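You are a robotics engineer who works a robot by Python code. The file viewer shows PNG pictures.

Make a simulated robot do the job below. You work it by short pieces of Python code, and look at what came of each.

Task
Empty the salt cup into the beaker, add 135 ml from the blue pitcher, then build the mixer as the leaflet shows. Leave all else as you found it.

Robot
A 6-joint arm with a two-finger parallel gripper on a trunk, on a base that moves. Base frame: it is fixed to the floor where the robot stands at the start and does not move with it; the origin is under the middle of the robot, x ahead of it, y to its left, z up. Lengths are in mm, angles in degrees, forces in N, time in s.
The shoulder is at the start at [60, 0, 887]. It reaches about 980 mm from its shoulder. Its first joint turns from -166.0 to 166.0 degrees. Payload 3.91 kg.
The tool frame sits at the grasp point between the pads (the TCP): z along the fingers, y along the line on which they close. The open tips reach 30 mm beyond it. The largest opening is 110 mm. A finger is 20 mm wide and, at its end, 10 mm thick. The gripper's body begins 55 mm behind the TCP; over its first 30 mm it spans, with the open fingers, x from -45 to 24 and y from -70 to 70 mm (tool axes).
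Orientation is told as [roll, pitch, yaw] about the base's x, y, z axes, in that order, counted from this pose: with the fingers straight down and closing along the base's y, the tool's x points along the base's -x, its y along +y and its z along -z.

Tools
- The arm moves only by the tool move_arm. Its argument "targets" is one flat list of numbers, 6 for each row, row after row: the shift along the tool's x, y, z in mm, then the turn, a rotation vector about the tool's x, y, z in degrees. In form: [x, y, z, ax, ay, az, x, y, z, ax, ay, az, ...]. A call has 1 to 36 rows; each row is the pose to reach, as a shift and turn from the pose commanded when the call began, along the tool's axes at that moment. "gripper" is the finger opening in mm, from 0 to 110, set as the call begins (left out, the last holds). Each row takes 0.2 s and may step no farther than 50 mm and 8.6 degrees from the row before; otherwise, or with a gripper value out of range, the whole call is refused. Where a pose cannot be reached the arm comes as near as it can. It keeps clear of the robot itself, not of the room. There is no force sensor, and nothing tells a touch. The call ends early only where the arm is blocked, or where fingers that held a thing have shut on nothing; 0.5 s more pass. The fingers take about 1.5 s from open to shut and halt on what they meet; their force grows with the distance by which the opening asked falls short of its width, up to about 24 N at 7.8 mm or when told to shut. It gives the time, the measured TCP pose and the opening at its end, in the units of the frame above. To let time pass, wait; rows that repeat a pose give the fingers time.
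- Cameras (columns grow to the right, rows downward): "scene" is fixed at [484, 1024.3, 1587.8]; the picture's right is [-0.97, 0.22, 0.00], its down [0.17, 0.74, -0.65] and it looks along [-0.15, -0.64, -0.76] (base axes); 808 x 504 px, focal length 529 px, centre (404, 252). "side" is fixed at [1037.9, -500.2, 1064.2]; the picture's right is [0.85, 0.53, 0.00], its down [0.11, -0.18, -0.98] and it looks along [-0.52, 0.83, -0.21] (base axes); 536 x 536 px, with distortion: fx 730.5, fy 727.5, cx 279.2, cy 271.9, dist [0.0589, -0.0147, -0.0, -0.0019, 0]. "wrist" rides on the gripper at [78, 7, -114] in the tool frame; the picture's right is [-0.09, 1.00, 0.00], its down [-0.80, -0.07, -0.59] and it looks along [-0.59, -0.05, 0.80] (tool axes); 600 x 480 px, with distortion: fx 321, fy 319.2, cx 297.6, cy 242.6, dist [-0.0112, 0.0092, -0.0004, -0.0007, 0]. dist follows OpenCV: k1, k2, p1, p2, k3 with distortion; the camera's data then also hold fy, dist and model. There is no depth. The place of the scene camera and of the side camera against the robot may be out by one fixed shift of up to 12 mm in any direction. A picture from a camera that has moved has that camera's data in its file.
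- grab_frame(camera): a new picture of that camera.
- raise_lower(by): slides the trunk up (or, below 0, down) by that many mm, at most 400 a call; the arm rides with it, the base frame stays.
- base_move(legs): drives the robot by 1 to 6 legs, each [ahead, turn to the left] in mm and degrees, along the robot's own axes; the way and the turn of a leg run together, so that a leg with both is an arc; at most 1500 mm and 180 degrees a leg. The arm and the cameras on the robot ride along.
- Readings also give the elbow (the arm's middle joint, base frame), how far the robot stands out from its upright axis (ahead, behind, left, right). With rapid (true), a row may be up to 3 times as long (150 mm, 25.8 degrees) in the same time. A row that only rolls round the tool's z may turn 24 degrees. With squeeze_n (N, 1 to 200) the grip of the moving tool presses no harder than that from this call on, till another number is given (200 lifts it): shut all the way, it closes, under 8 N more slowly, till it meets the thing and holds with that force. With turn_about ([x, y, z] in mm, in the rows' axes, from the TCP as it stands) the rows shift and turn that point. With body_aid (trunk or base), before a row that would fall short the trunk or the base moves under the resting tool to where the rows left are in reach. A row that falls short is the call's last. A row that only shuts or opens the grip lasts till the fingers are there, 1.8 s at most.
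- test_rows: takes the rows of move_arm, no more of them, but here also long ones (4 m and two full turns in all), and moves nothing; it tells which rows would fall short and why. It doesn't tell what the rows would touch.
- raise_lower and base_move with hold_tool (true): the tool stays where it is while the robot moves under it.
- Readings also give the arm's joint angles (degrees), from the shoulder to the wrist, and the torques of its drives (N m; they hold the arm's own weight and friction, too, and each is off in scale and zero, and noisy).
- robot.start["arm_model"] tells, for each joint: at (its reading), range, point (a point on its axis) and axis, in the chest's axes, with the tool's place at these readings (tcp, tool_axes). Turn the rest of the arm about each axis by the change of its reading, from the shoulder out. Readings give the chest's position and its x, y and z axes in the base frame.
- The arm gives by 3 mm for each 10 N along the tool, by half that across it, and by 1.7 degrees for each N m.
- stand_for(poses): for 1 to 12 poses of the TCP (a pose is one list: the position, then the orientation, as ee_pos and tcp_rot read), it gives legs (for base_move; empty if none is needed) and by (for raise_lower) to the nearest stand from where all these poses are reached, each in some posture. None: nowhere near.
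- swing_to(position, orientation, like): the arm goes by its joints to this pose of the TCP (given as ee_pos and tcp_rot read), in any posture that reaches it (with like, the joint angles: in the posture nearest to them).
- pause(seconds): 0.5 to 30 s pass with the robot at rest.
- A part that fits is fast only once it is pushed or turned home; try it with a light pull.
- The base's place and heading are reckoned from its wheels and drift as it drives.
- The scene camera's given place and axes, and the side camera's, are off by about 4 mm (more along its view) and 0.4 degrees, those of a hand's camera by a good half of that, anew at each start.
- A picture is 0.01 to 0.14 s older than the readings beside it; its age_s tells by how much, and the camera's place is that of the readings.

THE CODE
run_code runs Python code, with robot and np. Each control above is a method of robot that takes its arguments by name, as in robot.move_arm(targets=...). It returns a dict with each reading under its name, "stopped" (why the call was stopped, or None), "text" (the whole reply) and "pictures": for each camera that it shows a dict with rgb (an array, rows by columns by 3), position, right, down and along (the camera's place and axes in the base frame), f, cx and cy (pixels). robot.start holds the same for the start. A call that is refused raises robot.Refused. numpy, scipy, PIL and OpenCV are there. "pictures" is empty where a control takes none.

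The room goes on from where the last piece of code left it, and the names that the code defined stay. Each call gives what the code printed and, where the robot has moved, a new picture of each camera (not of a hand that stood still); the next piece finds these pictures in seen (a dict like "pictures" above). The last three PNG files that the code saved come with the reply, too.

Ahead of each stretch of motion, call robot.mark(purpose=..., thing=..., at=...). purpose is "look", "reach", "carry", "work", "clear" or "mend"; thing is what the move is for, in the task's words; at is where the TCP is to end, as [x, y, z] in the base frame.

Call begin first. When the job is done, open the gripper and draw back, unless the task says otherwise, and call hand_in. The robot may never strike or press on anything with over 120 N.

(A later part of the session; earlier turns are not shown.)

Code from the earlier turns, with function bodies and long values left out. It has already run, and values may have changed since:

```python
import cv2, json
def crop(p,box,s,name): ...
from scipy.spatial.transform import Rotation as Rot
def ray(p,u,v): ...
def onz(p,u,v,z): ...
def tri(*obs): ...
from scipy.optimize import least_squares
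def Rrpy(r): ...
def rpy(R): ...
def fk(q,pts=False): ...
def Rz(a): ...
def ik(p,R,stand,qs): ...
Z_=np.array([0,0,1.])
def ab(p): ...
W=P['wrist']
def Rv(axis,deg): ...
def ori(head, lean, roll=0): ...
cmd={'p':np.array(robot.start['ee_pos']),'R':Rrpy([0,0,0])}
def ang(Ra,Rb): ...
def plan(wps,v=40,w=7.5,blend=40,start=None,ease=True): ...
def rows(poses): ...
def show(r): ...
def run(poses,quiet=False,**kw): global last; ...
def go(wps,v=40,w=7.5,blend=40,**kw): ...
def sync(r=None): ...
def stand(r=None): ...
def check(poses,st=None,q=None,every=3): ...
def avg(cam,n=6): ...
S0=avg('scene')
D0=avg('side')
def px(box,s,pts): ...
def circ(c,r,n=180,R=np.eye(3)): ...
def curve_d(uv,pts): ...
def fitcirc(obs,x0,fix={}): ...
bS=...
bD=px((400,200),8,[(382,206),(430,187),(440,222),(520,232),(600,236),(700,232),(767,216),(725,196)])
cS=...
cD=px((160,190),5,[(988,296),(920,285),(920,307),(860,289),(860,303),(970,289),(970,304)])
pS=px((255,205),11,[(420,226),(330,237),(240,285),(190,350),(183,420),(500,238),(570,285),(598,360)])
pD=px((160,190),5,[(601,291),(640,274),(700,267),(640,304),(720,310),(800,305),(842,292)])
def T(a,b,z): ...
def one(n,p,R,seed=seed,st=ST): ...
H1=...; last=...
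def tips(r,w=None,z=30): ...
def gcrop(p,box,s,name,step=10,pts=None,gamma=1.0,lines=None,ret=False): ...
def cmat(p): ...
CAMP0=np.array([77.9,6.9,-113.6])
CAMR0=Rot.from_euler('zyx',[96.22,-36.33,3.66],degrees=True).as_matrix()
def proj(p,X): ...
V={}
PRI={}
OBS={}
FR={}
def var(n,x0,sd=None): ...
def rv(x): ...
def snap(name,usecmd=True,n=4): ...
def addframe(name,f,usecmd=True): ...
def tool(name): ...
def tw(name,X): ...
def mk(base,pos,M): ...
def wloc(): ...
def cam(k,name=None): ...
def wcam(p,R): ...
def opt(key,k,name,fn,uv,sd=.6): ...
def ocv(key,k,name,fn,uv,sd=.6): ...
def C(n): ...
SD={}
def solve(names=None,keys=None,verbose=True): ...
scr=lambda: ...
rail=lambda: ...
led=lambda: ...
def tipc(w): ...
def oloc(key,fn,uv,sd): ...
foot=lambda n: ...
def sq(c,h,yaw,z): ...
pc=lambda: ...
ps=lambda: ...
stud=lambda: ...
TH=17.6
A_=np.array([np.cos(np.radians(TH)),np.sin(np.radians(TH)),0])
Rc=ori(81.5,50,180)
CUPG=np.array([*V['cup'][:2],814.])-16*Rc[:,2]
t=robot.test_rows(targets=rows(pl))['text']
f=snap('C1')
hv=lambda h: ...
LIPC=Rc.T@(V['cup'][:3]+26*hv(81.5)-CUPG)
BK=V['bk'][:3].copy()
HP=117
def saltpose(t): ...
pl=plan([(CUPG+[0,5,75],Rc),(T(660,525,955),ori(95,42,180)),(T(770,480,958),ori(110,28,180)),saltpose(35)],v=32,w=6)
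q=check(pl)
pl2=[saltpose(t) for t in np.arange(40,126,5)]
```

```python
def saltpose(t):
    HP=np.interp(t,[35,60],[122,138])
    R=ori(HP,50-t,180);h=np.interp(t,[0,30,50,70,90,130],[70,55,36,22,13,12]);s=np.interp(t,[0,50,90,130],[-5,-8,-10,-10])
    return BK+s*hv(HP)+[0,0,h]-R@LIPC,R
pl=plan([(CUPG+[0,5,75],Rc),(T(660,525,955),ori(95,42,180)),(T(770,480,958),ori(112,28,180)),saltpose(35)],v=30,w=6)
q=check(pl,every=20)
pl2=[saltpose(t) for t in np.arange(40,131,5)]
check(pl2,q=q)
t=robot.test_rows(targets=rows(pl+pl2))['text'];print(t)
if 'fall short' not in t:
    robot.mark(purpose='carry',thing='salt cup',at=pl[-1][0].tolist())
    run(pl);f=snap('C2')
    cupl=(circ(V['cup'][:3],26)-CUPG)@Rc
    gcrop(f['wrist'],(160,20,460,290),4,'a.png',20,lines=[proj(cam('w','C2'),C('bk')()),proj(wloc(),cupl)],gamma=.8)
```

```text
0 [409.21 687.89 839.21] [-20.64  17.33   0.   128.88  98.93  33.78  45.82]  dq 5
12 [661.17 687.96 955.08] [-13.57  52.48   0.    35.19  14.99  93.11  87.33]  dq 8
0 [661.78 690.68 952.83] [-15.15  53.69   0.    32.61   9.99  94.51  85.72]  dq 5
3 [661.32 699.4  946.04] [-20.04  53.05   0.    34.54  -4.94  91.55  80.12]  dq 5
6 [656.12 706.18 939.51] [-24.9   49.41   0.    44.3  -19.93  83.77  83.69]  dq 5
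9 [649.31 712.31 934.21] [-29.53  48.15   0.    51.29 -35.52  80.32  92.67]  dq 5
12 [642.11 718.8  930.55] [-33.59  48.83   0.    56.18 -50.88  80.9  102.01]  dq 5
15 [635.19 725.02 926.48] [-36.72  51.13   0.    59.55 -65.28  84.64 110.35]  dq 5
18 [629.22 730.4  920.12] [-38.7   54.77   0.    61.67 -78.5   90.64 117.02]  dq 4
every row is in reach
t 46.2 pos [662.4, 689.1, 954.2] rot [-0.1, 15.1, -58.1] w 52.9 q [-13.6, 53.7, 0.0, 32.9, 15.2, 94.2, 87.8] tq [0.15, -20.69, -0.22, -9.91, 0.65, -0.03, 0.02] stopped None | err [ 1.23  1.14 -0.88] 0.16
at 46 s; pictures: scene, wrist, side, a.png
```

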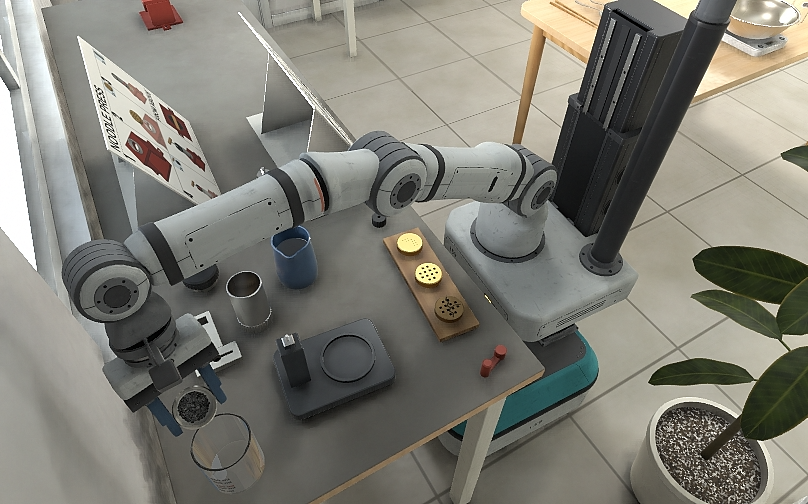

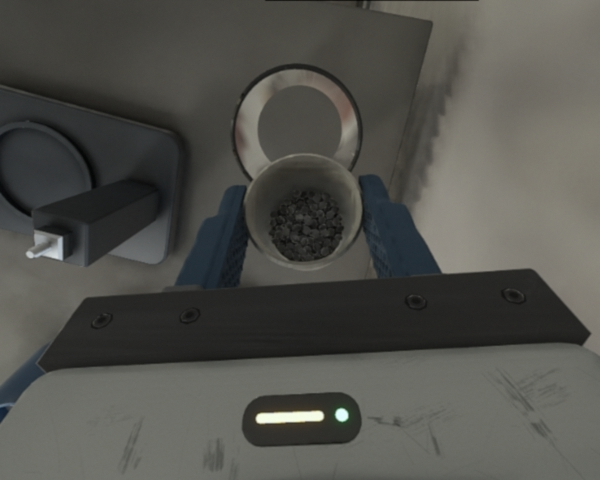

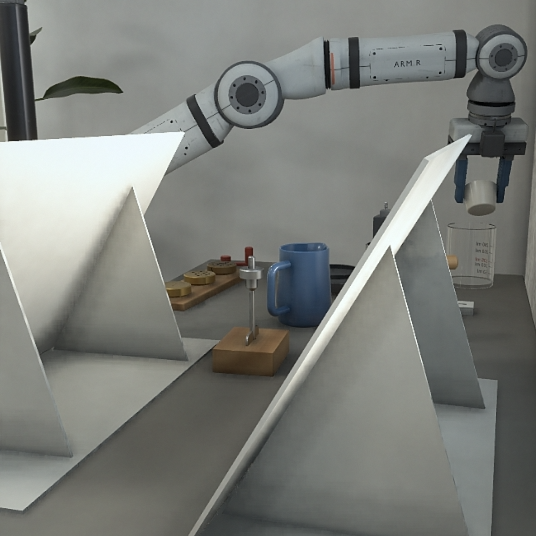

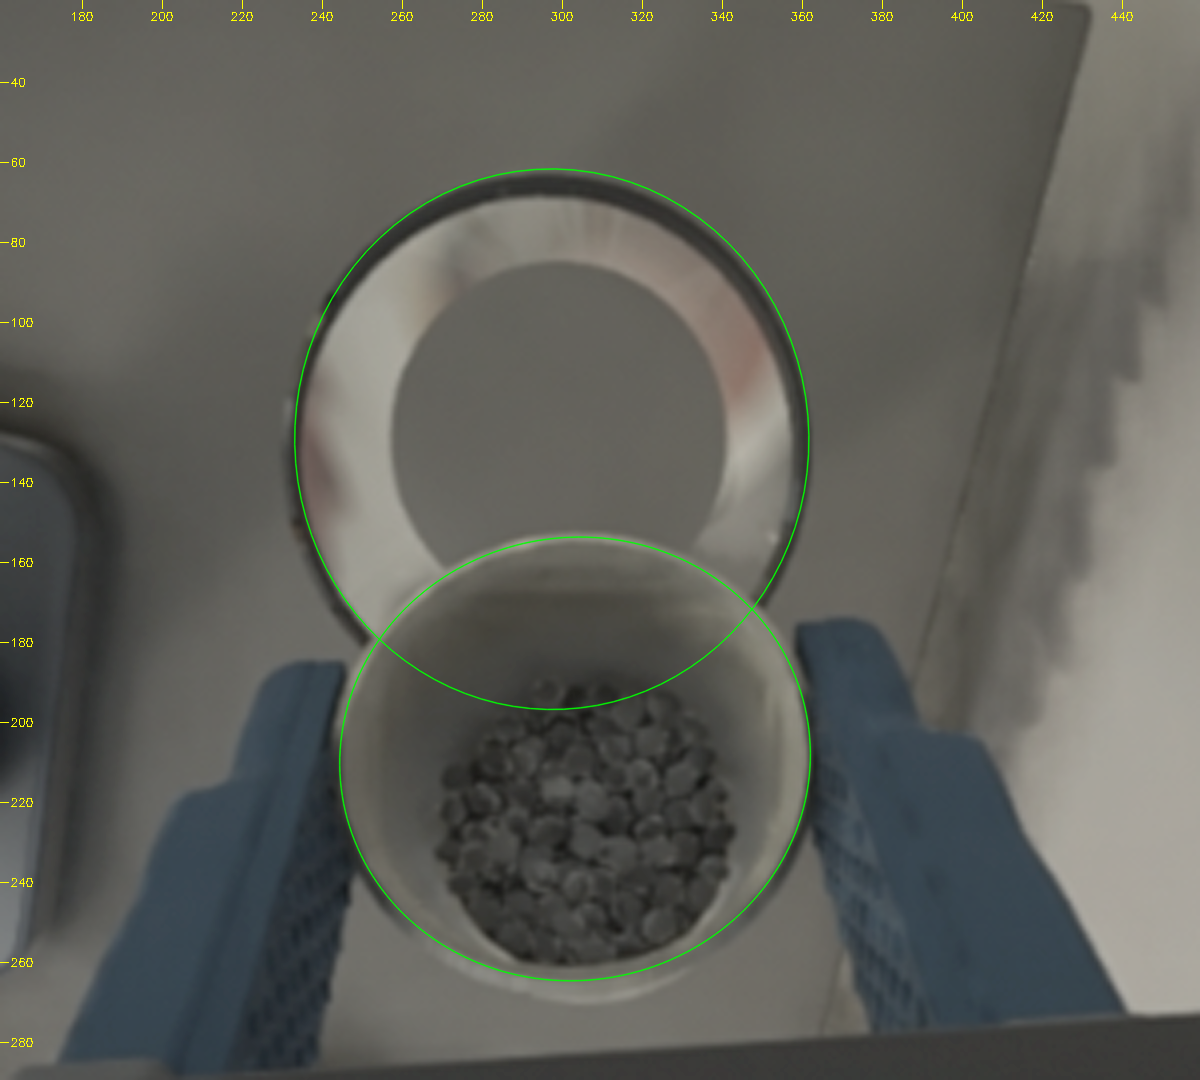

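```python
pl2=[saltpose(t) for t in list(np.arange(40,66,5))+list(np.arange(68,129,3))]
robot.mark(purpose='work',thing='salt cup',at=pl2[-1][0].tolist())
run(pl2);f=snap('C3')
gcrop(f['wrist'],(160,20,460,290),4,'a.png',20,gamma=.7)
gcrop(f['side'],(420,170,520,300),8,'b.png',10)
```

```text
t 52.1 pos [629.6, 730.7, 920.5] rot [0.4, -77.8, -42.2] w 52.9 q [-38.5, 54.4, 0.0, 61.1, -76.7, 89.5, 116.1] tq [0.21, -20.65, -0.36, -9.24, -1.55, 0.52, 0.06] stopped None | err [-0.35  0.96 -0.59] 0.29
at 52 s; pictures: scene, wrist, side, a.png, b.png
```

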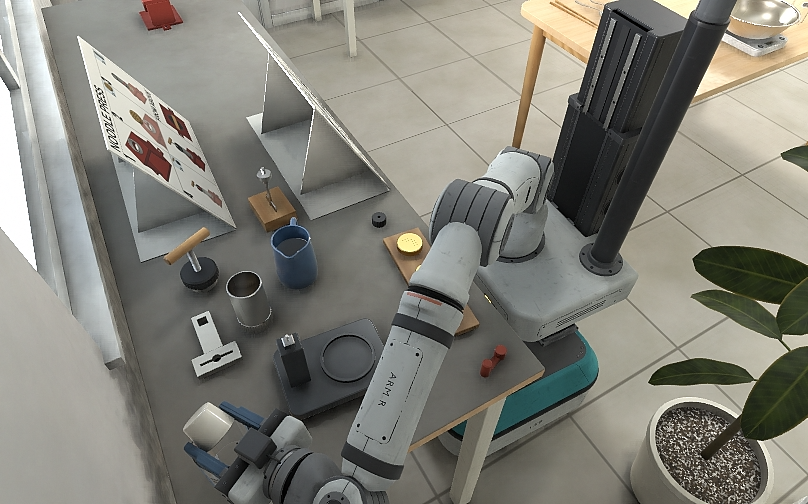

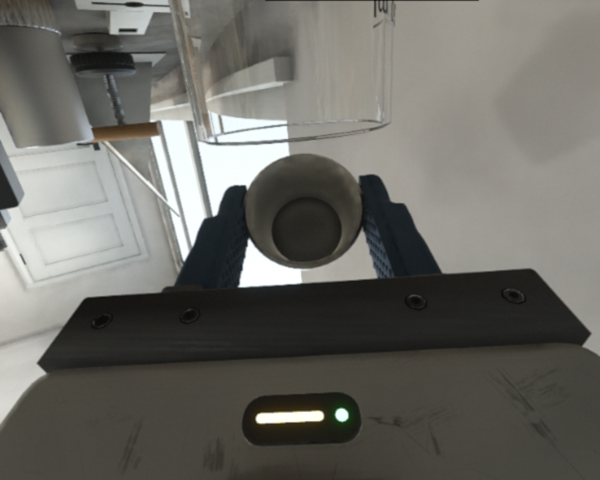

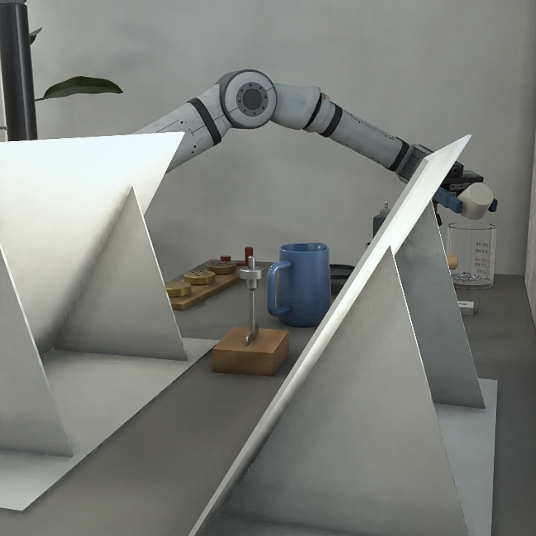

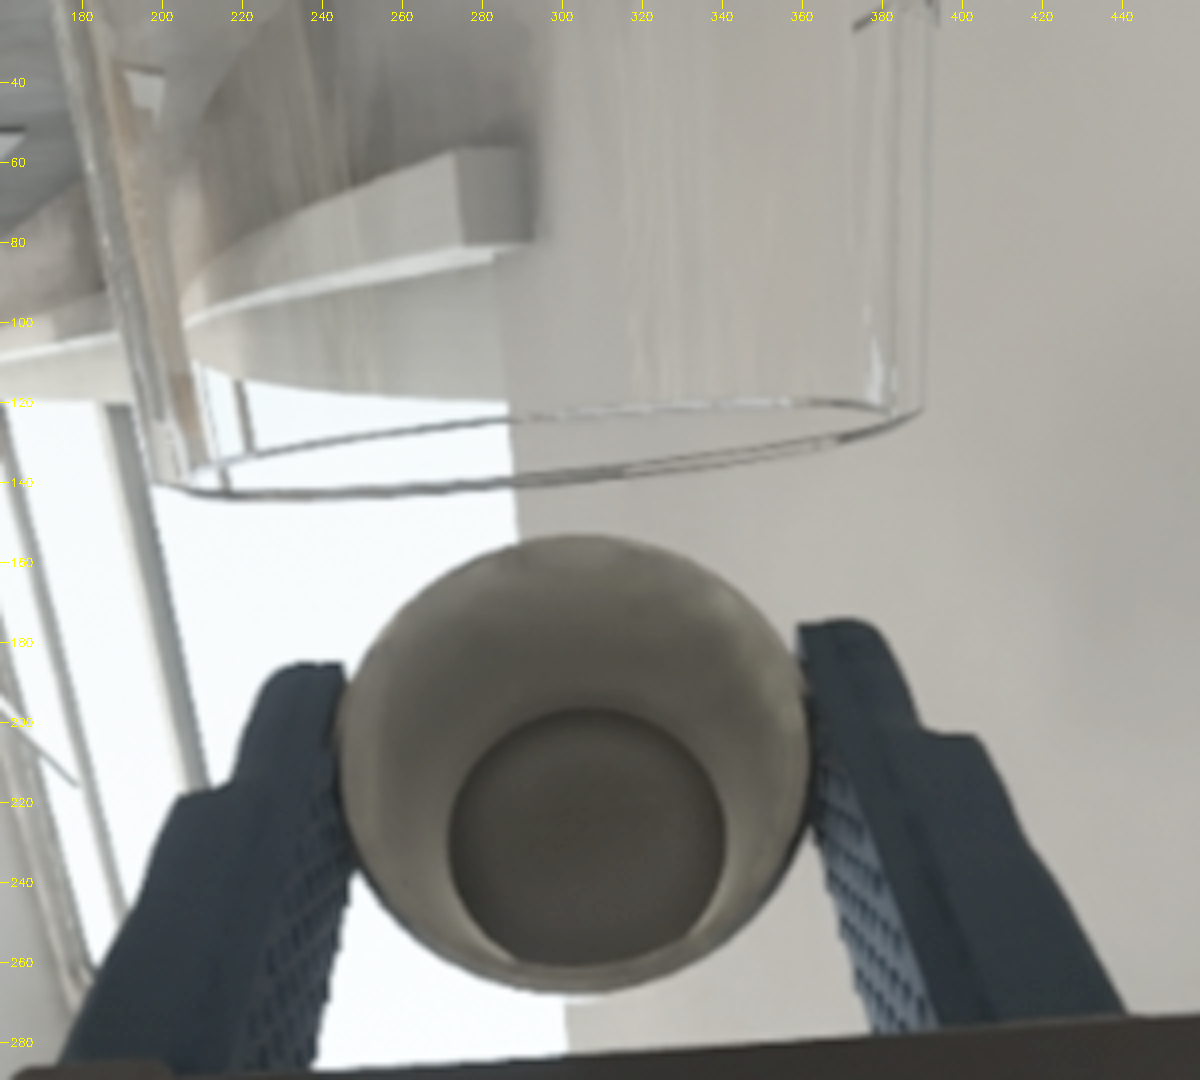

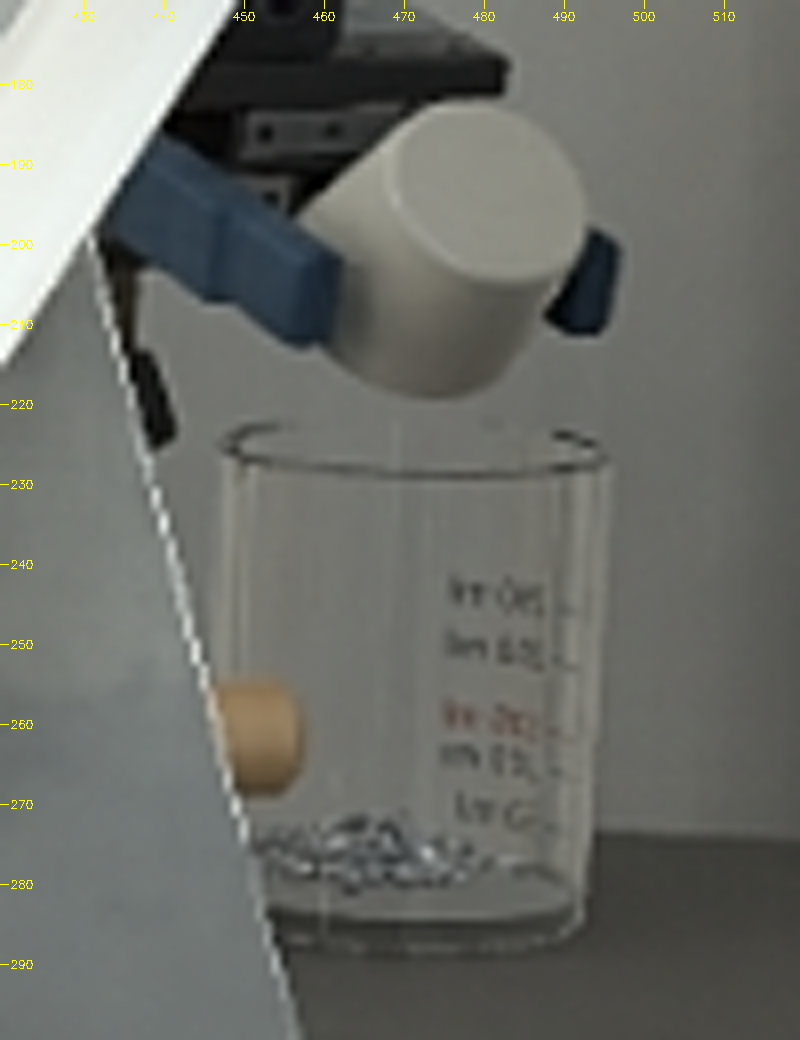

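```python
pl=plan([(T(805,500,962),ori(132,-50,180)),(T(705,525,968),ori(105,0,180)),(CUPG+[0,5,110],ori(85,42,180)),(CUPG+[0,0,40],Rc),(CUPG+[0,0,10],Rc)],v=32,w=7.5,blend=28)
pl+=[(CUPG+[0,0,z],Rc) for z in(4,1,-.5)]
check(pl,every=5)
def safe(pl):
    t=robot.test_rows(targets=rows(pl[:36] if len(pl)<=36 else pl[::-1][::2][::-1][:36]))['text']
    if 'fall short' in t: raise Exception(t)
safe(pl)
robot.mark(purpose='carry',thing='salt cup',at=CUPG.tolist())
run(pl);f=snap('C4')
gcrop(f['scene'],(160,380,440,504),4,'a.png',20)
gcrop(D0,(260,235,345,335),11,'b.png',10,gamma=.7)
```

```text
0 [628.17 728.49 926.36] [-38.3   53.11   0.    60.76 -73.32  89.1  114.75]  dq 3
5 [594.38 718.65 963.27] [-34.21  45.17   0.    53.86 -38.8   89.57 106.85]  dq 7
10 [527.14 714.46 967.19] [-28.93  33.25   0.    67.19  -6.7   81.25 116.68]  dq 6
15 [447.56 699.89 946.71] [-23.77  14.76   0.   102.19  27.23  48.58 110.47]  dq 9
20 [409.21 686.9  850.01] [-20.52  15.91   0.   128.59  96.27  33.62  48.88]  dq 14
24 [409.21 686.89 823.78] [-20.52  19.19   0.   129.53 102.48  34.32  41.41]  dq 0
t 57.4 pos [409.1, 686.7, 823.1] rot [0.3, 49.9, -98.4] w 52.9 q [-20.5, 19.6, 0.0, 129.2, 102.8, 34.2, 41.0] tq [0.26, -11.6, -0.49, -6.32, 0.44, 0.63, -0.02] stopped None | err [-0.11 -0.19 -0.68] 0.25
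at 57 s; pictures: scene, wrist, side, a.png, b.png
```

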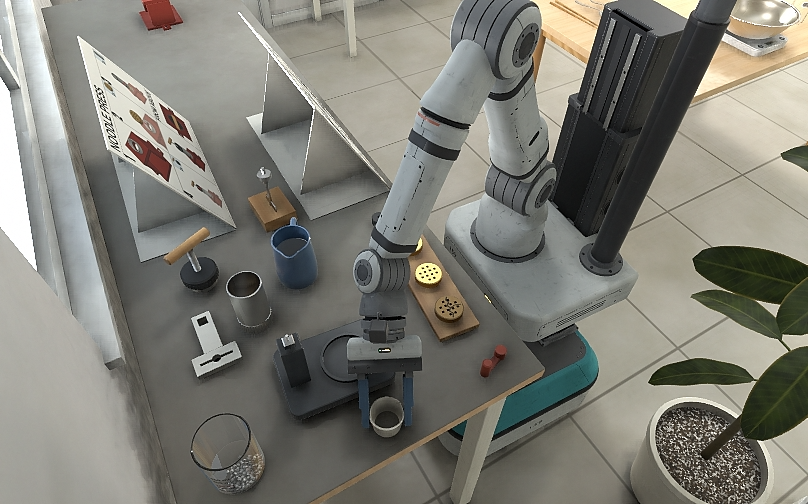

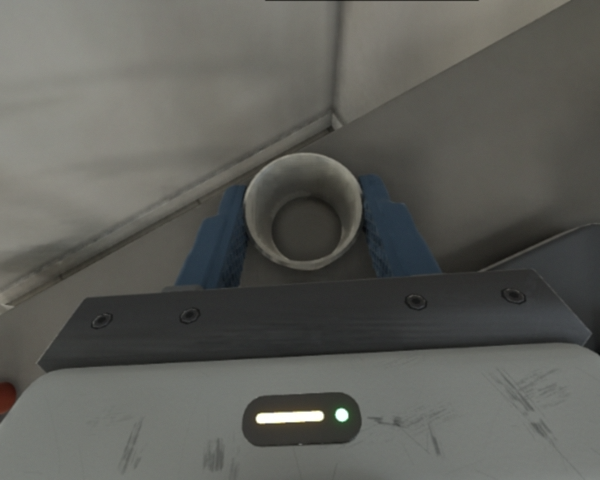

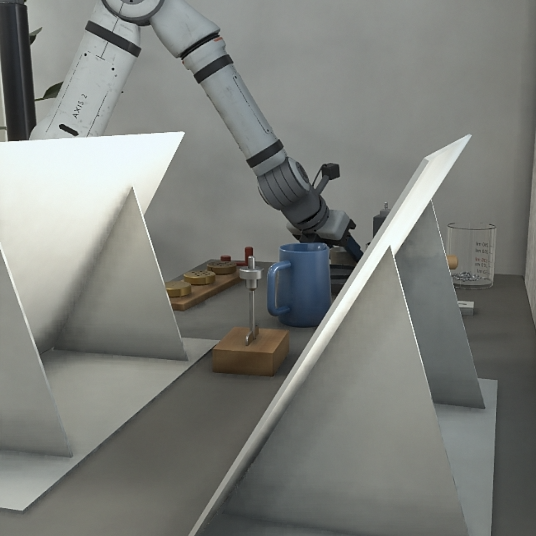

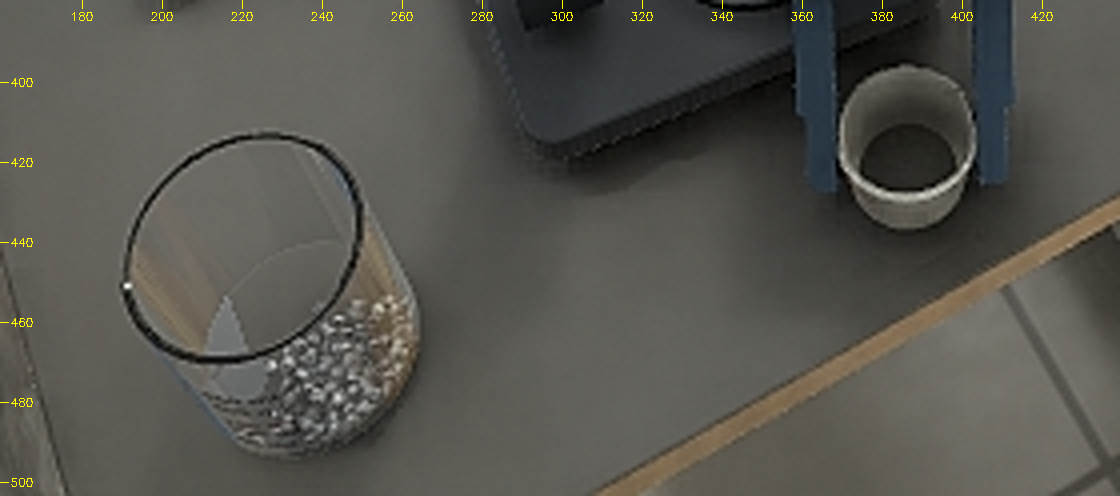

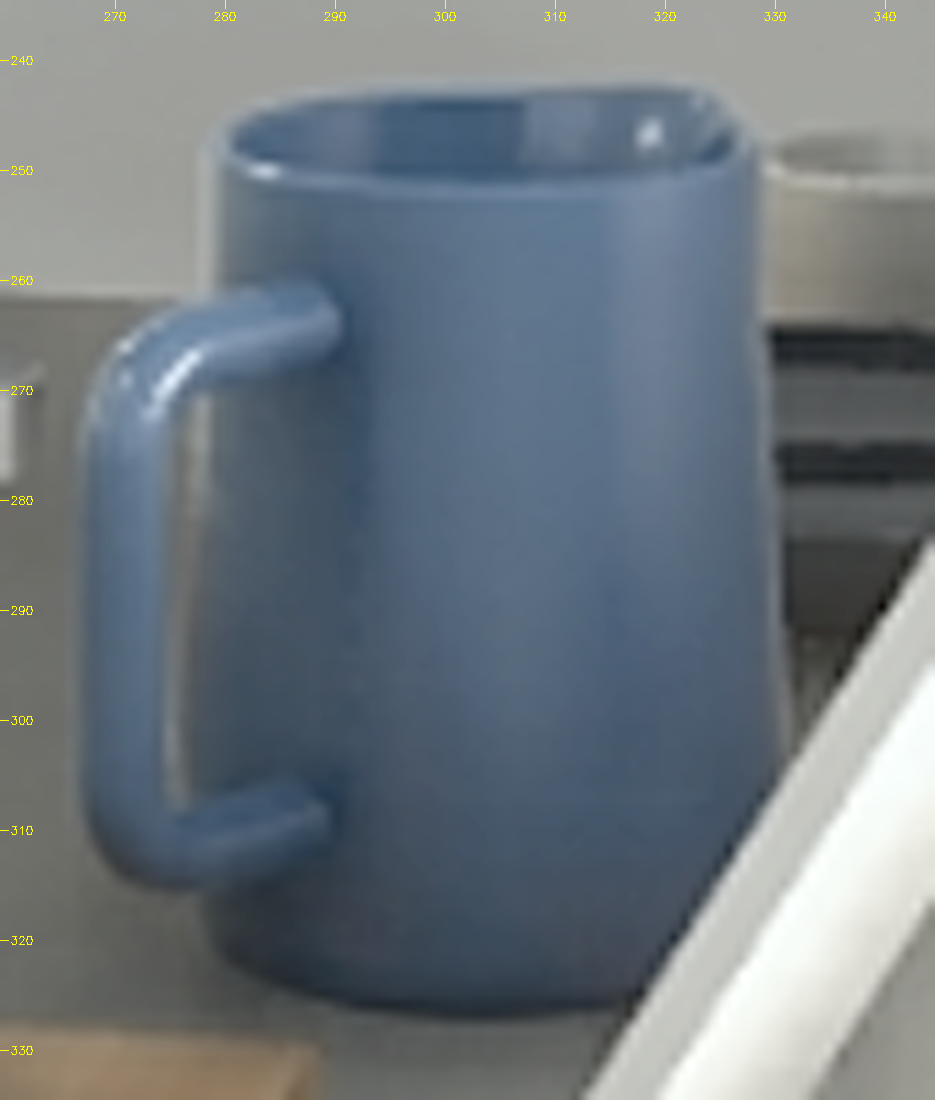

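```python
Sc=cam('s');Dc=cam('d')
def prof(c,axis,uv):
    out=[]
    for u,v in uv:
        o,d=ray(c,u,v);t=((axis[:2]-o[:2])@d[:2])/(d[:2]@d[:2]);X=o+t*d;out.append((X[2],np.linalg.norm(X[:2]-axis[:2])))
    return np.array(out)
print(prof(Dc,V['pit'],px((260,235),11,[(216,150),(214,270),(208,430),(200,550),(188,680),(187,790),(208,920),(760,150),(764,280),(772,420),(778,550),(787,680),(790,750)])))
tb=fitcirc([(Sc,px((60,220),4,[(745,206),(690,228),(666,270),(685,301),(730,310),(785,287),(803,245),(785,215)]))],[610,440,880,26],{2:880})
for z in(860,870,880,890): print('tube top',fitcirc([(Sc,px((60,220),4,[(745,206),(690,228),(666,270),(685,301),(730,310),(785,287),(803,245),(785,215)]))],[610,440,z,26],{2:z}))
print('tube foot',fitcirc([(Sc,px((60,220),4,[(775,448),(735,437),(820,432),(848,395)]))],[610,440,780,30],{2:780}))
print('leaflet corner',tri((Sc,314,106),(Dc,184,132)))
sp=onz(Sc,*px((255,205),11,[(370,579)])[0],885);hd=tri((Sc,*px((255,205),11,[(425,165)])[0]),(Dc,*px((160,190),5,[(570,392)])[0]))[0]
hdg=lambda d:np.degrees(np.arctan2(d[1],d[0]))
print(sp,hd,hdg(sp-hd),hdg(V['pit'][:3]-hd),np.linalg.norm((sp-V['pit'][:3])[:2]))
Wc=cam('w','C3');print('sill',[ab(onz(Sc,120,357,z)) for z in(880,900)],ab(tri((Sc,120,357),(Wc,275.5,80.5))[0]))
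```

```text
[[883.29  34.14]
 [867.91  34.41]
 [847.26  35.18]
 [831.66  36.21]
 [814.65  37.75]
 [800.16  37.9 ]
 [782.89  35.24]
 [883.65  33.94]
 [867.04  34.66]
 [849.04  35.91]
 [832.2   36.9 ]
 [815.25  38.27]
 [806.08  38.77]]
tube top (array([612.73, 438.52, 860.  ,  28.63]), 0.2)
tube top (array([610.64, 446.76, 870.  ,  28.24]), 0.2)
tube top (array([608.55, 454.99, 880.  ,  27.84]), 0.2)
tube top (array([606.45, 463.23, 890.  ,  27.45]), 0.2)
tube foot (array([609.13, 455.22, 780.  ,  29.56]), 0.06)
leaflet corner (array([ 448.26,  213.85, 1044.  ]), [2.107834978637125, 2.1078349786372175])
[530.93 415.33 885.  ] [517.61 306.22 866.  ] 83.0367782032546 83.58791173789277 44.33446860701078
sill [array([922.89, 293.15, 880.  ]), array([918.07, 308.89, 900.  ])] [931.39 268.71 848.26]
at 57 s; pictures: none, as the robot has not moved
```

```python
PH=83.3;Rp=ori(PH,20,180)
PG=np.array([*V['pit'][:2],822.])+2*hv(PH)-30*Rp[:,2]
robot.mark(purpose='clear',thing='salt cup',at=(CUPG-50*Rc[:,2]+[0,0,25]).tolist())
run([(cmd['p'],cmd['R'])],gripper=68,squeeze_n=200)
pl=plan([(CUPG-50*Rc[:,2]+[0,0,25],Rc),([440,520,950],ori(82,34,180)),(PG+[0,0,100],Rp)],v=38)
safe(pl)
robot.mark(purpose='reach',thing='blue pitcher',at=PG.tolist())
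run(pl,gripper=104);f=snap('P0')
gcrop(f['wrist'],(160,20,460,290),4,'a.png',20,lines=[proj(cam('w','P0'),C('pit')())],pts=proj(cam('w','P0'),[sp,hd]),gamma=.7)
```

```text
t 58.1 pos [409.2, 686.7, 822.8] rot [0.3, 49.9, -98.4] w 68.0 q [-20.5, 19.6, 0.0, 129.2, 102.8, 34.2, 41.0] tq [-0.27, -11.33, 0.13, -6.69, 0.58, 0.64, -0.05] stopped None | err [-0.01 -0.19 -0.98] 0.25
t 61.0 pos [525.2, 361.6, 948.0] rot [0.0, 20.1, -96.9] w 104.0 q [16.4, 9.6, 0.0, 107.5, 22.7, 62.9, 85.0] tq [0.18, -10.44, -0.09, -9.18, 0.51, -0.06, -0.02] stopped None | err [ 1.23 -1.6  -2.19] 0.22
at 61 s; pictures: scene, wrist, side, a.png
```

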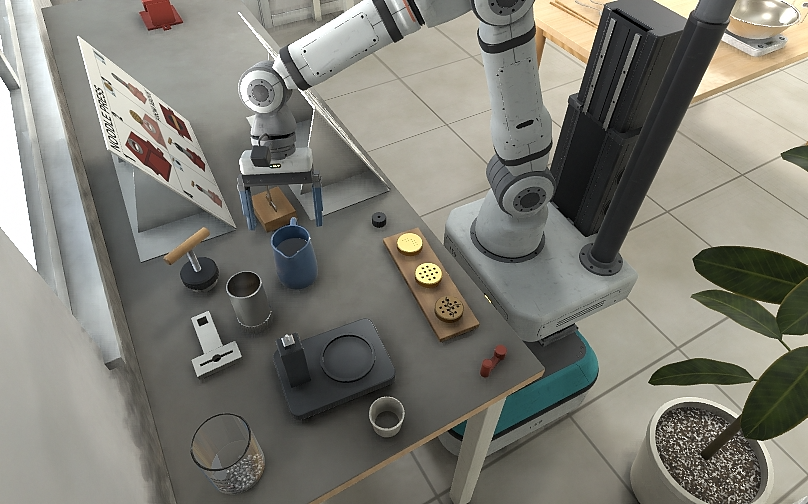

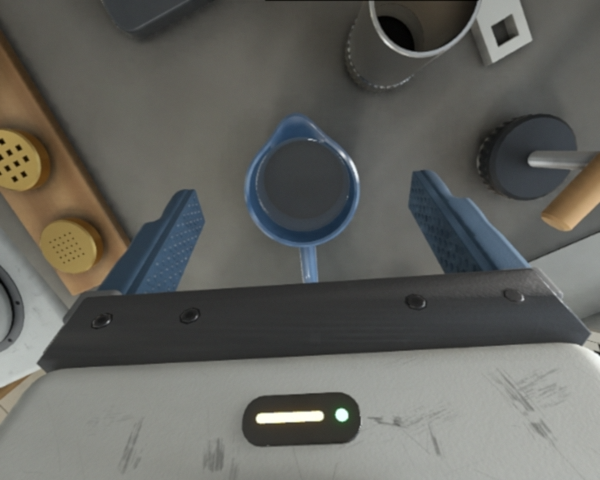

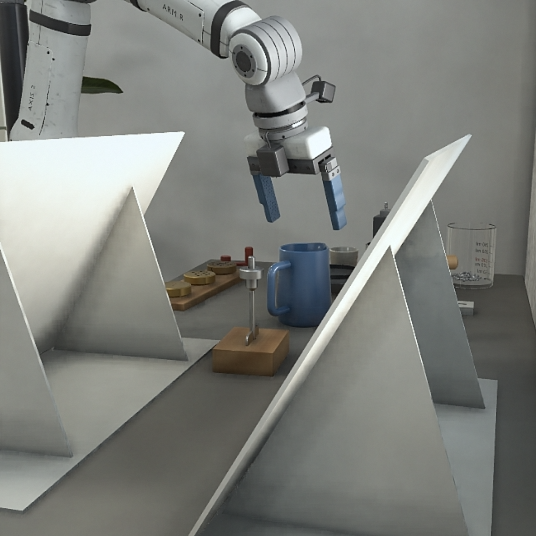

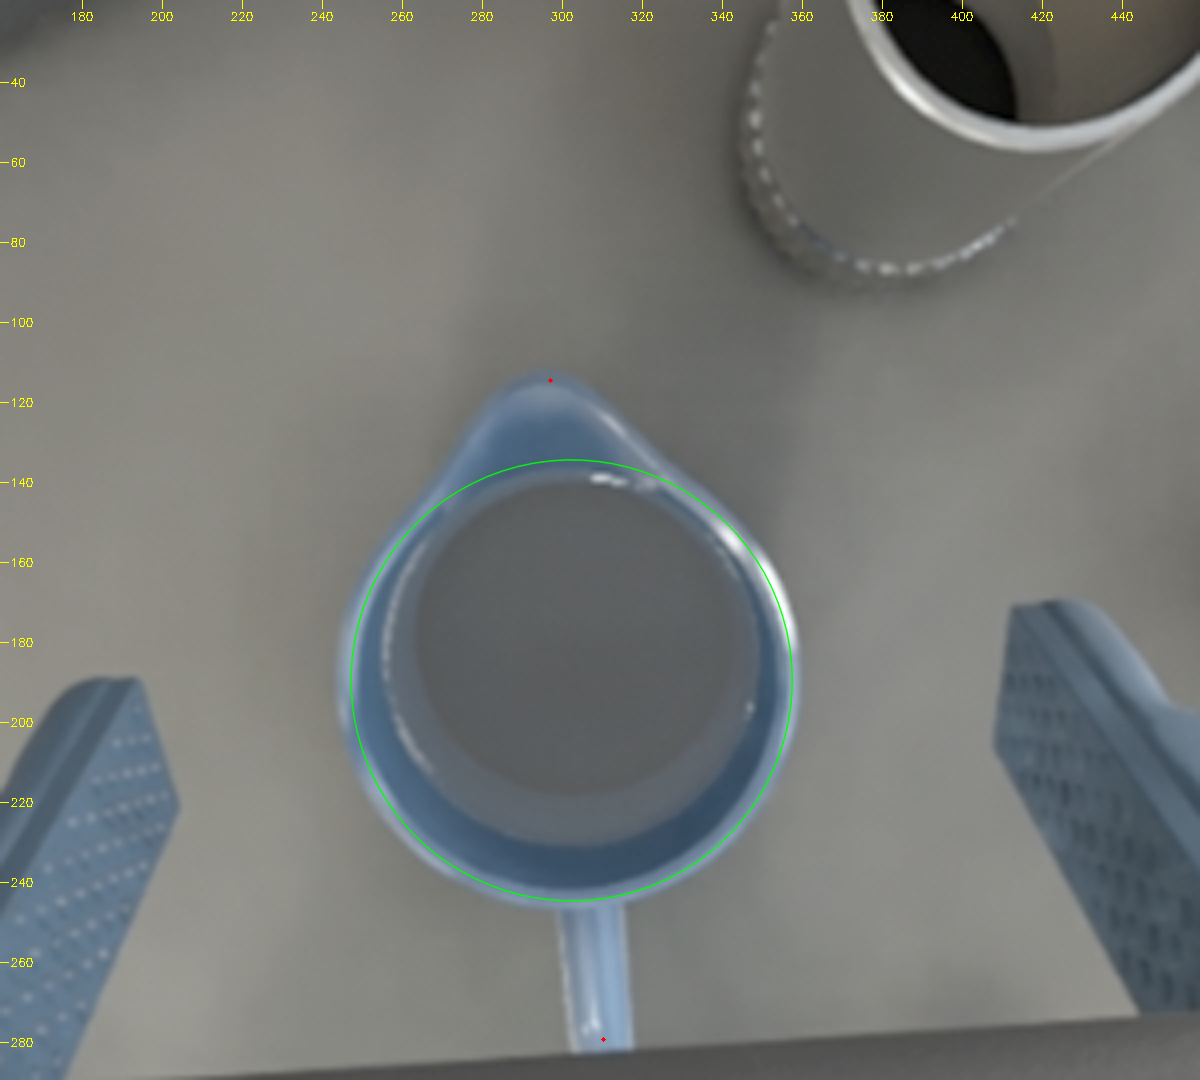

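```python
go([(PG,Rp)],v=30)
r=run([(cmd['p'],cmd['R'])],gripper=0)
f=snap('P1')
gcrop(f['wrist'],(140,20,480,300),3,'a.png',20,lines=[proj(cam('w','P1'),C('pit')())],pts=proj(cam('w','P1'),[sp,hd]),gamma=.7)
Wc=cam('w','P0')
print('water',fitcirc([(Wc,px((160,20),4,[(575,846),(480,818),(410,735),(386,650),(420,545),(575,468),(710,535),(761,650),(740,745),(670,820)])),(Sc,px((255,205),11,[(440,361),(350,376),(280,415),(232,462),(520,368),(578,397)]))],[525,371,850,34]))
for z in(783,786):print('floor',fitcirc([(Wc,px((160,20),4,[(575,796),(470,757),(415,640),(460,527),(575,483),(690,532),(734,640),(690,748)]))],[525,371,z,34],{2:z}))
# beaker marks
Wc=cam('w','H1')
def oncyl(c,u,v,ax,r,far=True):
    o,d=ray(c,u,v);e=o[:2]-ax[:2];a=d[:2]@d[:2];b=e@d[:2];t=(-b+(1 if far else -1)*np.sqrt(b*b-a*(e@e-r*r)))/a;return o+t*d
for ml,uv in zip((250,200,135,100,50),px((430,0),6,[(692,156),(641,218),(590,295),(550,339),(510,393)])): print(ml,oncyl(Wc,*uv,V['bk'],39.6))
for ml,uv in zip((250,200,135,100,50),px((420,170),8,[(568,608),(565,664),(560,733),(556,771),(552,826)])): print(ml,oncyl(Dc,*uv,V['bk'],39.6))
Wc=cam('w','C2')
print('inner rim',fitcirc([(Wc,px((160,20),4,[(545,197),(380,265),(302,430),(330,560),(720,265),(792,430),(770,555)]))],[640,719,880.6,36],{2:880.6}))
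print('outer rim',fitcirc([(Wc,px((160,20),4,[(545,172),(365,248),(285,430),(310,568),(735,248),(811,430),(790,560)]))],[640,719,880.6,36],{2:880.6}))
print('floor',fitcirc([(Wc,px((160,20),4,[(560,261),(440,311),(391,440),(425,545),(680,313),(727,440),(705,530)]))],[640,719,786,36],{2:786}))
```

```text
t 62.3 pos [524.4, 364.7, 851.1] rot [0.0, 20.1, -96.9] w 104.0 q [16.2, 16.3, 0.0, 115.3, 26.7, 49.5, 77.9] tq [0.19, -11.79, 0.1, -7.77, 0.48, 0.06, 0.04] stopped None | err [0.43 1.5  0.91] 0.22
t 64.1 pos [524.3, 364.3, 851.1] rot [0.0, 20.0, -96.9] w 76.6 q [16.3, 16.3, 0.0, 115.3, 26.6, 49.6, 77.9] tq [-0.14, -11.46, 0.07, -8.26, 0.49, 0.08, -0.04] stopped None | err [0.33 1.1  0.91] 0.2
water (array([525.05, 371.89, 853.26,  32.73]), 0.56)
floor (array([523.59, 369.06, 783.  ,  35.99]), 0.45)
floor (array([523.68, 369.33, 786.  ,  35.63]), 0.45)
250 [671.25 745.51 845.86]
200 [670.98 745.82 834.26]
135 [671.71 744.99 819.43]
100 [671.16 745.61 809.46]
50 [671.3  745.45 797.14]
250 [667.3  749.38 844.36]
200 [667.44 749.26 832.23]
135 [667.23 749.44 817.12]
100 [666.75 749.84 808.67]
50 [666.57 749.98 796.52]
inner rim (array([641.88, 717.82, 880.6 ,  36.57]), 0.5)
outer rim (array([641.92, 717.75, 880.6 ,  39.58]), 0.33)
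floor (array([641.87, 717.49, 786.  ,  36.92]), 0.2)
at 64 s; pictures: scene, wrist, side, a.png
```

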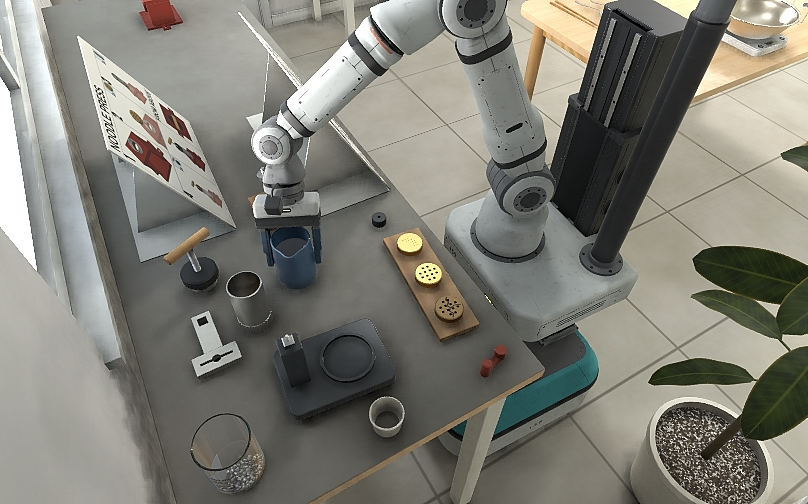

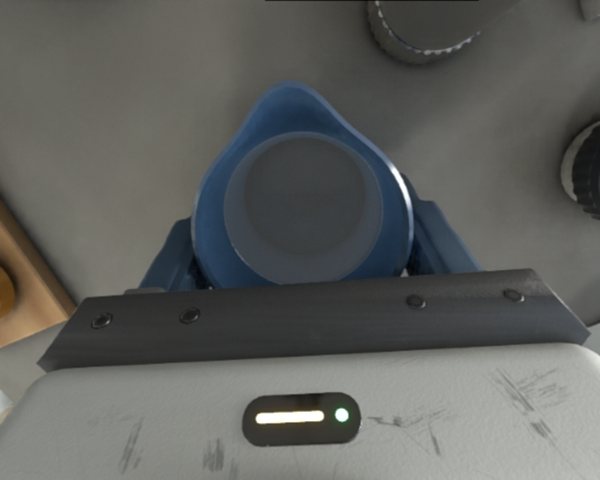

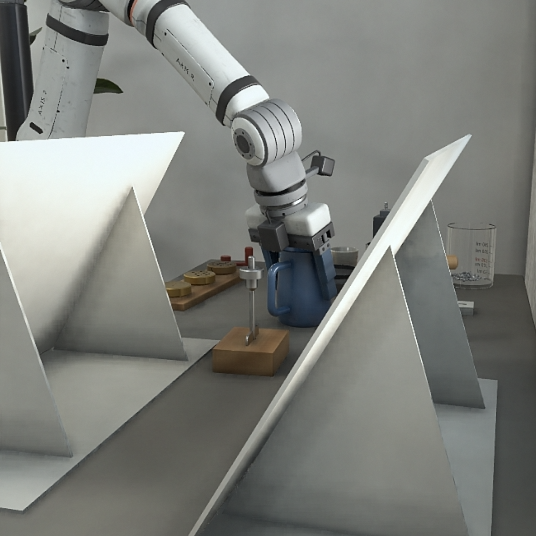

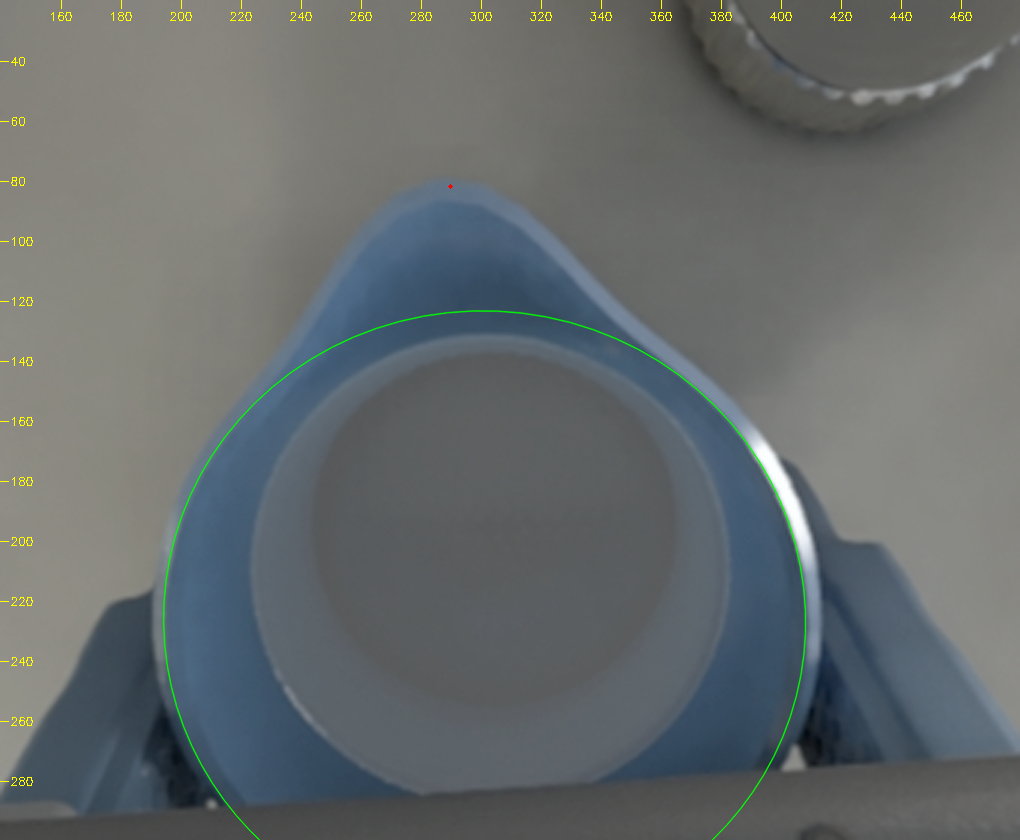

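```python
Wc=cam('w','P1')
wP1=px((140,20),3,[(490,333),(380,360),(290,440),(251,570),(285,690),(350,760),(420,793),(600,780),(690,695),(730,570),(700,455),(610,365)])
print('water',fitcirc([(Wc,wP1),(Sc,px((255,205),11,[(440,361),(350,376),(280,415),(232,462),(520,368),(578,397)]))],[525,371,850,34]))
print('water',fitcirc([(Wc,wP1)],[525,371,850,33],{3:33}))
zz=np.array([785,803,815,832,850,867,885]);rin=np.array([35.7,36.1,35.6,34.3,33,32.2,31.8])
g=np.stack(np.meshgrid(np.arange(-40,46,1.)+.5,np.arange(-40,40,1.)+.5,np.arange(785,885,1.)+.5),-1).reshape(-1,3)
th=np.arctan2(g[:,1],g[:,0]);fl=lambda th,z:10.8*np.exp(-(th/.38)**2)*np.clip((z-860)/25,0,1)**1.5
ins=g[np.hypot(g[:,0],g[:,1])<np.interp(g[:,2],zz,rin)+fl(th,g[:,2])]
V0=(ins[:,2]<853).sum()/1e3;print('V0',V0)
def cap(t,lip=42.6):
    s,c=np.sin(np.radians(t)),np.cos(np.radians(t));return (-(ins[:,0]-lip)*s+(ins[:,2]-885)*c<0).sum()/1e3
print([(t,round(V0-cap(t)),round(V0-cap(t,31.8))) for t in range(32,78,3)])
BK=np.array([641.8,718.2,880.6])
Mp=np.stack([hv(PH),hv(PH+90),Z_],1)
def p2t(X): return ((np.array(X,float)-[0,0,885])@Mp.T+[*V['pit'][:2],885]-PG)@Rp
SPT=p2t([44.3,0,885])
tt,z2=np.meshgrid(np.linspace(-np.pi,np.pi,90),np.arange(781,886,2.));ro=np.interp(z2,zz,rin)+2.7+fl(tt,z2)
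PSURF=p2t(np.r_[np.stack([ro*np.cos(tt),ro*np.sin(tt),z2],-1).reshape(-1,3),[[-73,0,z] for z in range(798,872,4)]])
FING=np.array([[x,y,z] for x in(-10,10) for y in(-52,-38,38,52) for z in range(-50,31,5)])
def clr(p,R):
    X=np.r_[PSURF,FING]@R.T+p;rr=np.hypot(*(X[:,:2]-BK[:2]).T);return np.hypot(np.maximum(abs(rr-38)-1.6,0),np.maximum(X[:,2]-BK[2],0)).min(),X[:,2].min(),(X@A_).max()
HP=125
def pourpose(t):
    R=ori(HP,20-t,180);h=np.interp(t,[0,20,30,40,50,60,70,80],[110,58,42,31,25,19,14,12]);s=np.interp(t,[0,20,30,40,60,80],[-40,-22,-17,-15,-13,-12])
    return BK+s*hv(HP)+[0,0,h]-R@SPT,R
for t in range(20,80,5): print(t,np.array(clr(*pourpose(t))),ik(*pourpose(t),stand(),[0,40,0,60,0,80,90])[0])
```

```text
water (array([525.3 , 371.88, 853.45,  32.44]), 0.32)
water (array([525.18, 371.46, 851.22,  33.  ]), 0.3)
V0 260.876
[(32, -18, -42), (35, -7, -34), (38, 5, -25), (41, 19, -15), (44, 34, -4), (47, 52, 9), (50, 71, 23), (53, 94, 39), (56, 117, 59), (59, 140, 80), (62, 161, 102), (65, 182, 123), (68, 200, 144), (71, 216, 164), (74, 230, 182), (77, 242, 199)]
20 [ 10.06 842.9  906.44] [-14.05  52.78   0.    38.38  -0.01  88.83  84.1 ]
25 [ 10.18 838.85 906.78] [-15.6   52.19   0.    40.05  -5.    87.39  85.86]
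30 [  9.13 835.5  906.94] [-17.18  51.76   0.    41.61 -10.02  86.2   87.86]
35 [  9.61 835.31 907.38] [-18.66  51.54   0.    42.62 -15.05  85.64  89.84]
40 [  9.37 835.74 907.64] [-20.15  51.47   0.    43.6  -20.08  85.31  91.93]
45 [ 10.48 839.25 907.85] [-21.6   51.53   0.    44.15 -25.08  85.54  93.91]
50 [ 11.26 843.29 907.88] [-23.03  51.73   0.    44.69 -30.04  85.98  95.88]
55 [ 11.73 847.8  907.71] [-24.43  52.06   0.    45.2  -34.96  86.61  97.83]
60 [ 11.92 852.73 907.36] [-25.78  52.52   0.    45.68 -39.81  87.44  99.74]
65 [ 12.4  858.52 906.89] [-27.07  53.1    0.    46.08 -44.59  88.49 101.51]
70 [ 12.75 864.6  906.23] [-28.29  53.8    0.    46.45 -49.29  89.72 103.19]
75 [ 14.34 872.4  905.39] [-29.44  54.59   0.    46.61 -53.92  91.22 104.6 ]
at 64 s; pictures: none, as the robot has not moved
```

```python
p28,R28=pourpose(27)
pl=plan([(PG+[0,0,138],Rp),(T(760,300,990),ori(108,20,180)),(pourpose(20)[0]+[-3,-6,62],ori(122,12,180)),(p28,R28)],v=24,w=4,blend=35)
pl=[(PG+[0,0,4],Rp)]+pl
for p,R in pl[::2]:
    X=np.r_[PSURF,FING]@R.T+p
    d=lambda c,r,z:np.hypot(np.maximum(np.hypot(*(X[:,:2]-c).T)-r,0),np.maximum(X[:,2]-z,0)).min()
    print(p,np.array([clr(p,R)[0],clr(p,R)[2],d([609,455],30,882),d([539,601],22,926),d([712,350],60,905)]))
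safe(pl)
```

```text
[523.97 363.2  854.19] [282.05 664.75  49.76 162.84  76.29]
[523.97 363.2  885.  ] [284.63 664.75  49.76 162.84  76.29]
[523.97 363.2  931.4 ] [287.61 664.75  49.8  167.73  76.52]
[527.06 367.49 972.57] [283.87 669.03  49.84 164.78  82.06]
[545.01 392.44 988.54] [256.79 693.74  40.37 139.93  77.22]
[572.1  430.11 988.98] [214.16 730.52  37.79 105.4   69.17]
[599.2  467.78 989.43] [172.89 766.69  38.24  77.74  63.6 ]
[625.38 505.96 989.7 ] [133.49 801.58  38.56  60.9   64.85]
[646.53 546.92 988.99] [ 95.55 835.04  52.29  55.48  88.04]
[664.24 589.79 987.61] [ 60.6  866.1   87.92  62.09 124.26]
[680.21 628.67 983.71] [ 35.19 893.57 123.91  74.09 161.36]
[687.07 646.19 966.38] [ 18.09 904.45 135.4   80.07 175.53]
[687.81 649.39 940.04] [ 15.08 904.91 132.93  81.99 174.94]
[688.34 651.74 920.25] [  9.88 906.86 132.38  82.8  176.2 ]
at 64 s; pictures: scene, wrist, side
```

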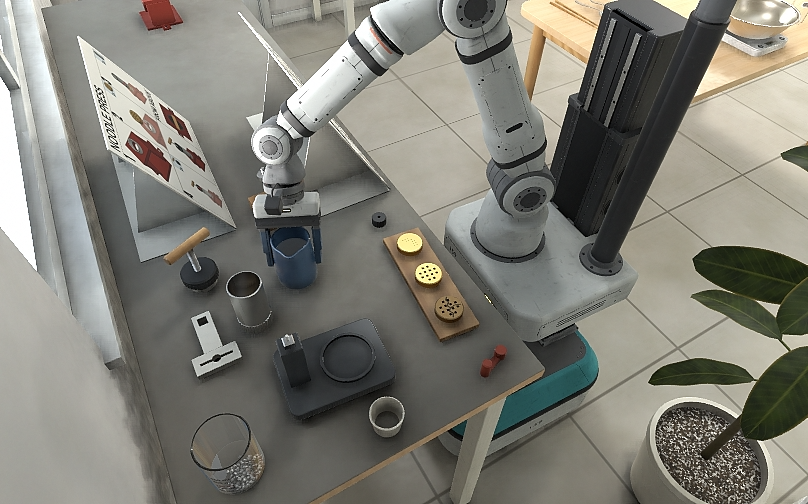

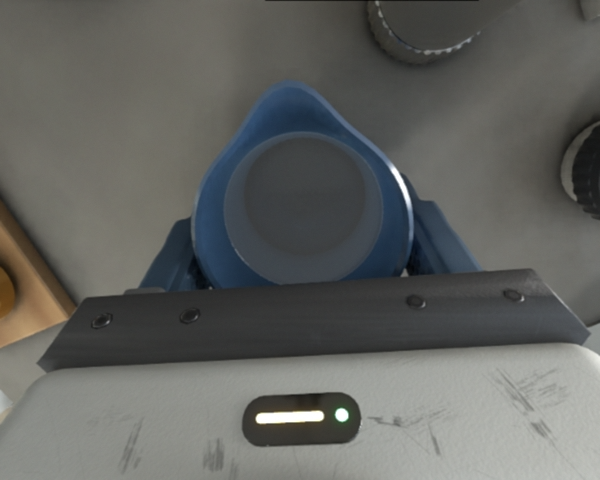

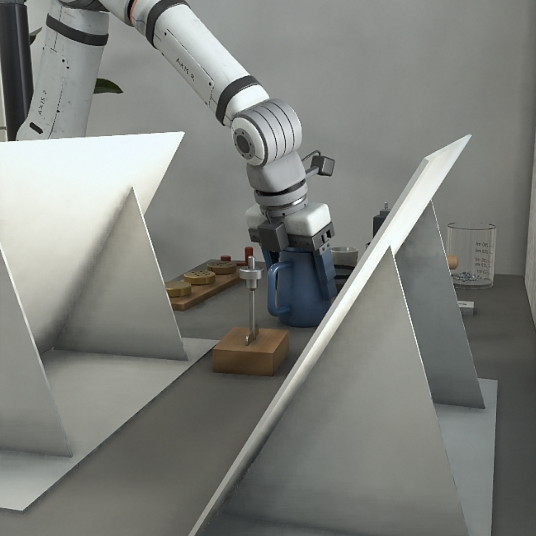

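```python
robot.mark(purpose='carry',thing='blue pitcher',at=p28.tolist())
run(pl[:3]);f=snap('P2')
def bluemask(im):
    im=im.astype(float);m=(im[...,2]-im[...,0])>0.28*im[...,2];m[170:]=0;m[:,:200]=0;m[:,400:]=0;return m
def spout_px(im):
    m=bluemask(cv2.GaussianBlur(im,(3,3),0));return np.array([np.argmax(m[:,u]) for u in(240,270,290,310,350)])
a,b=spout_px(FR['P1']['wrist']['rgb']),spout_px(f['wrist']['rgb']);print(a,b)
if abs(a-b).max()<=3 and not last['stopped']:
    run(pl[3:]);f=snap('P3');print(spout_px(f['wrist']['rgb']))
    gcrop(f['side'],(420,170,536,300),8,'b.png',10)
```

```text
t 65.2 pos [525.7, 361.8, 883.6] rot [-0.1, 20.0, -96.9] w 76.6 q [16.3, 13.6, 0.0, 113.0, 24.8, 54.2, 80.7] tq [0.21, -12.73, 0.28, -10.65, 1.04, 0.11, -0.01] stopped None | err [ 1.73 -1.4  -1.4 ] 0.19
[128  88  81  88 127] [129  88  81  88 126]
t 71.0 pos [689.8, 651.5, 919.6] rot [0.0, -6.7, -55.0] w 76.6 q [-16.1, 52.4, 0.0, 40.0, -6.8, 87.2, 86.5] tq [0.21, -23.23, -0.15, -11.63, -0.25, -0.08, 0.01] stopped None | err [ 1.46 -0.24 -0.65] 0.3
[136  93  84  94 131]
at 72 s; pictures: scene, wrist, side, b.png
```

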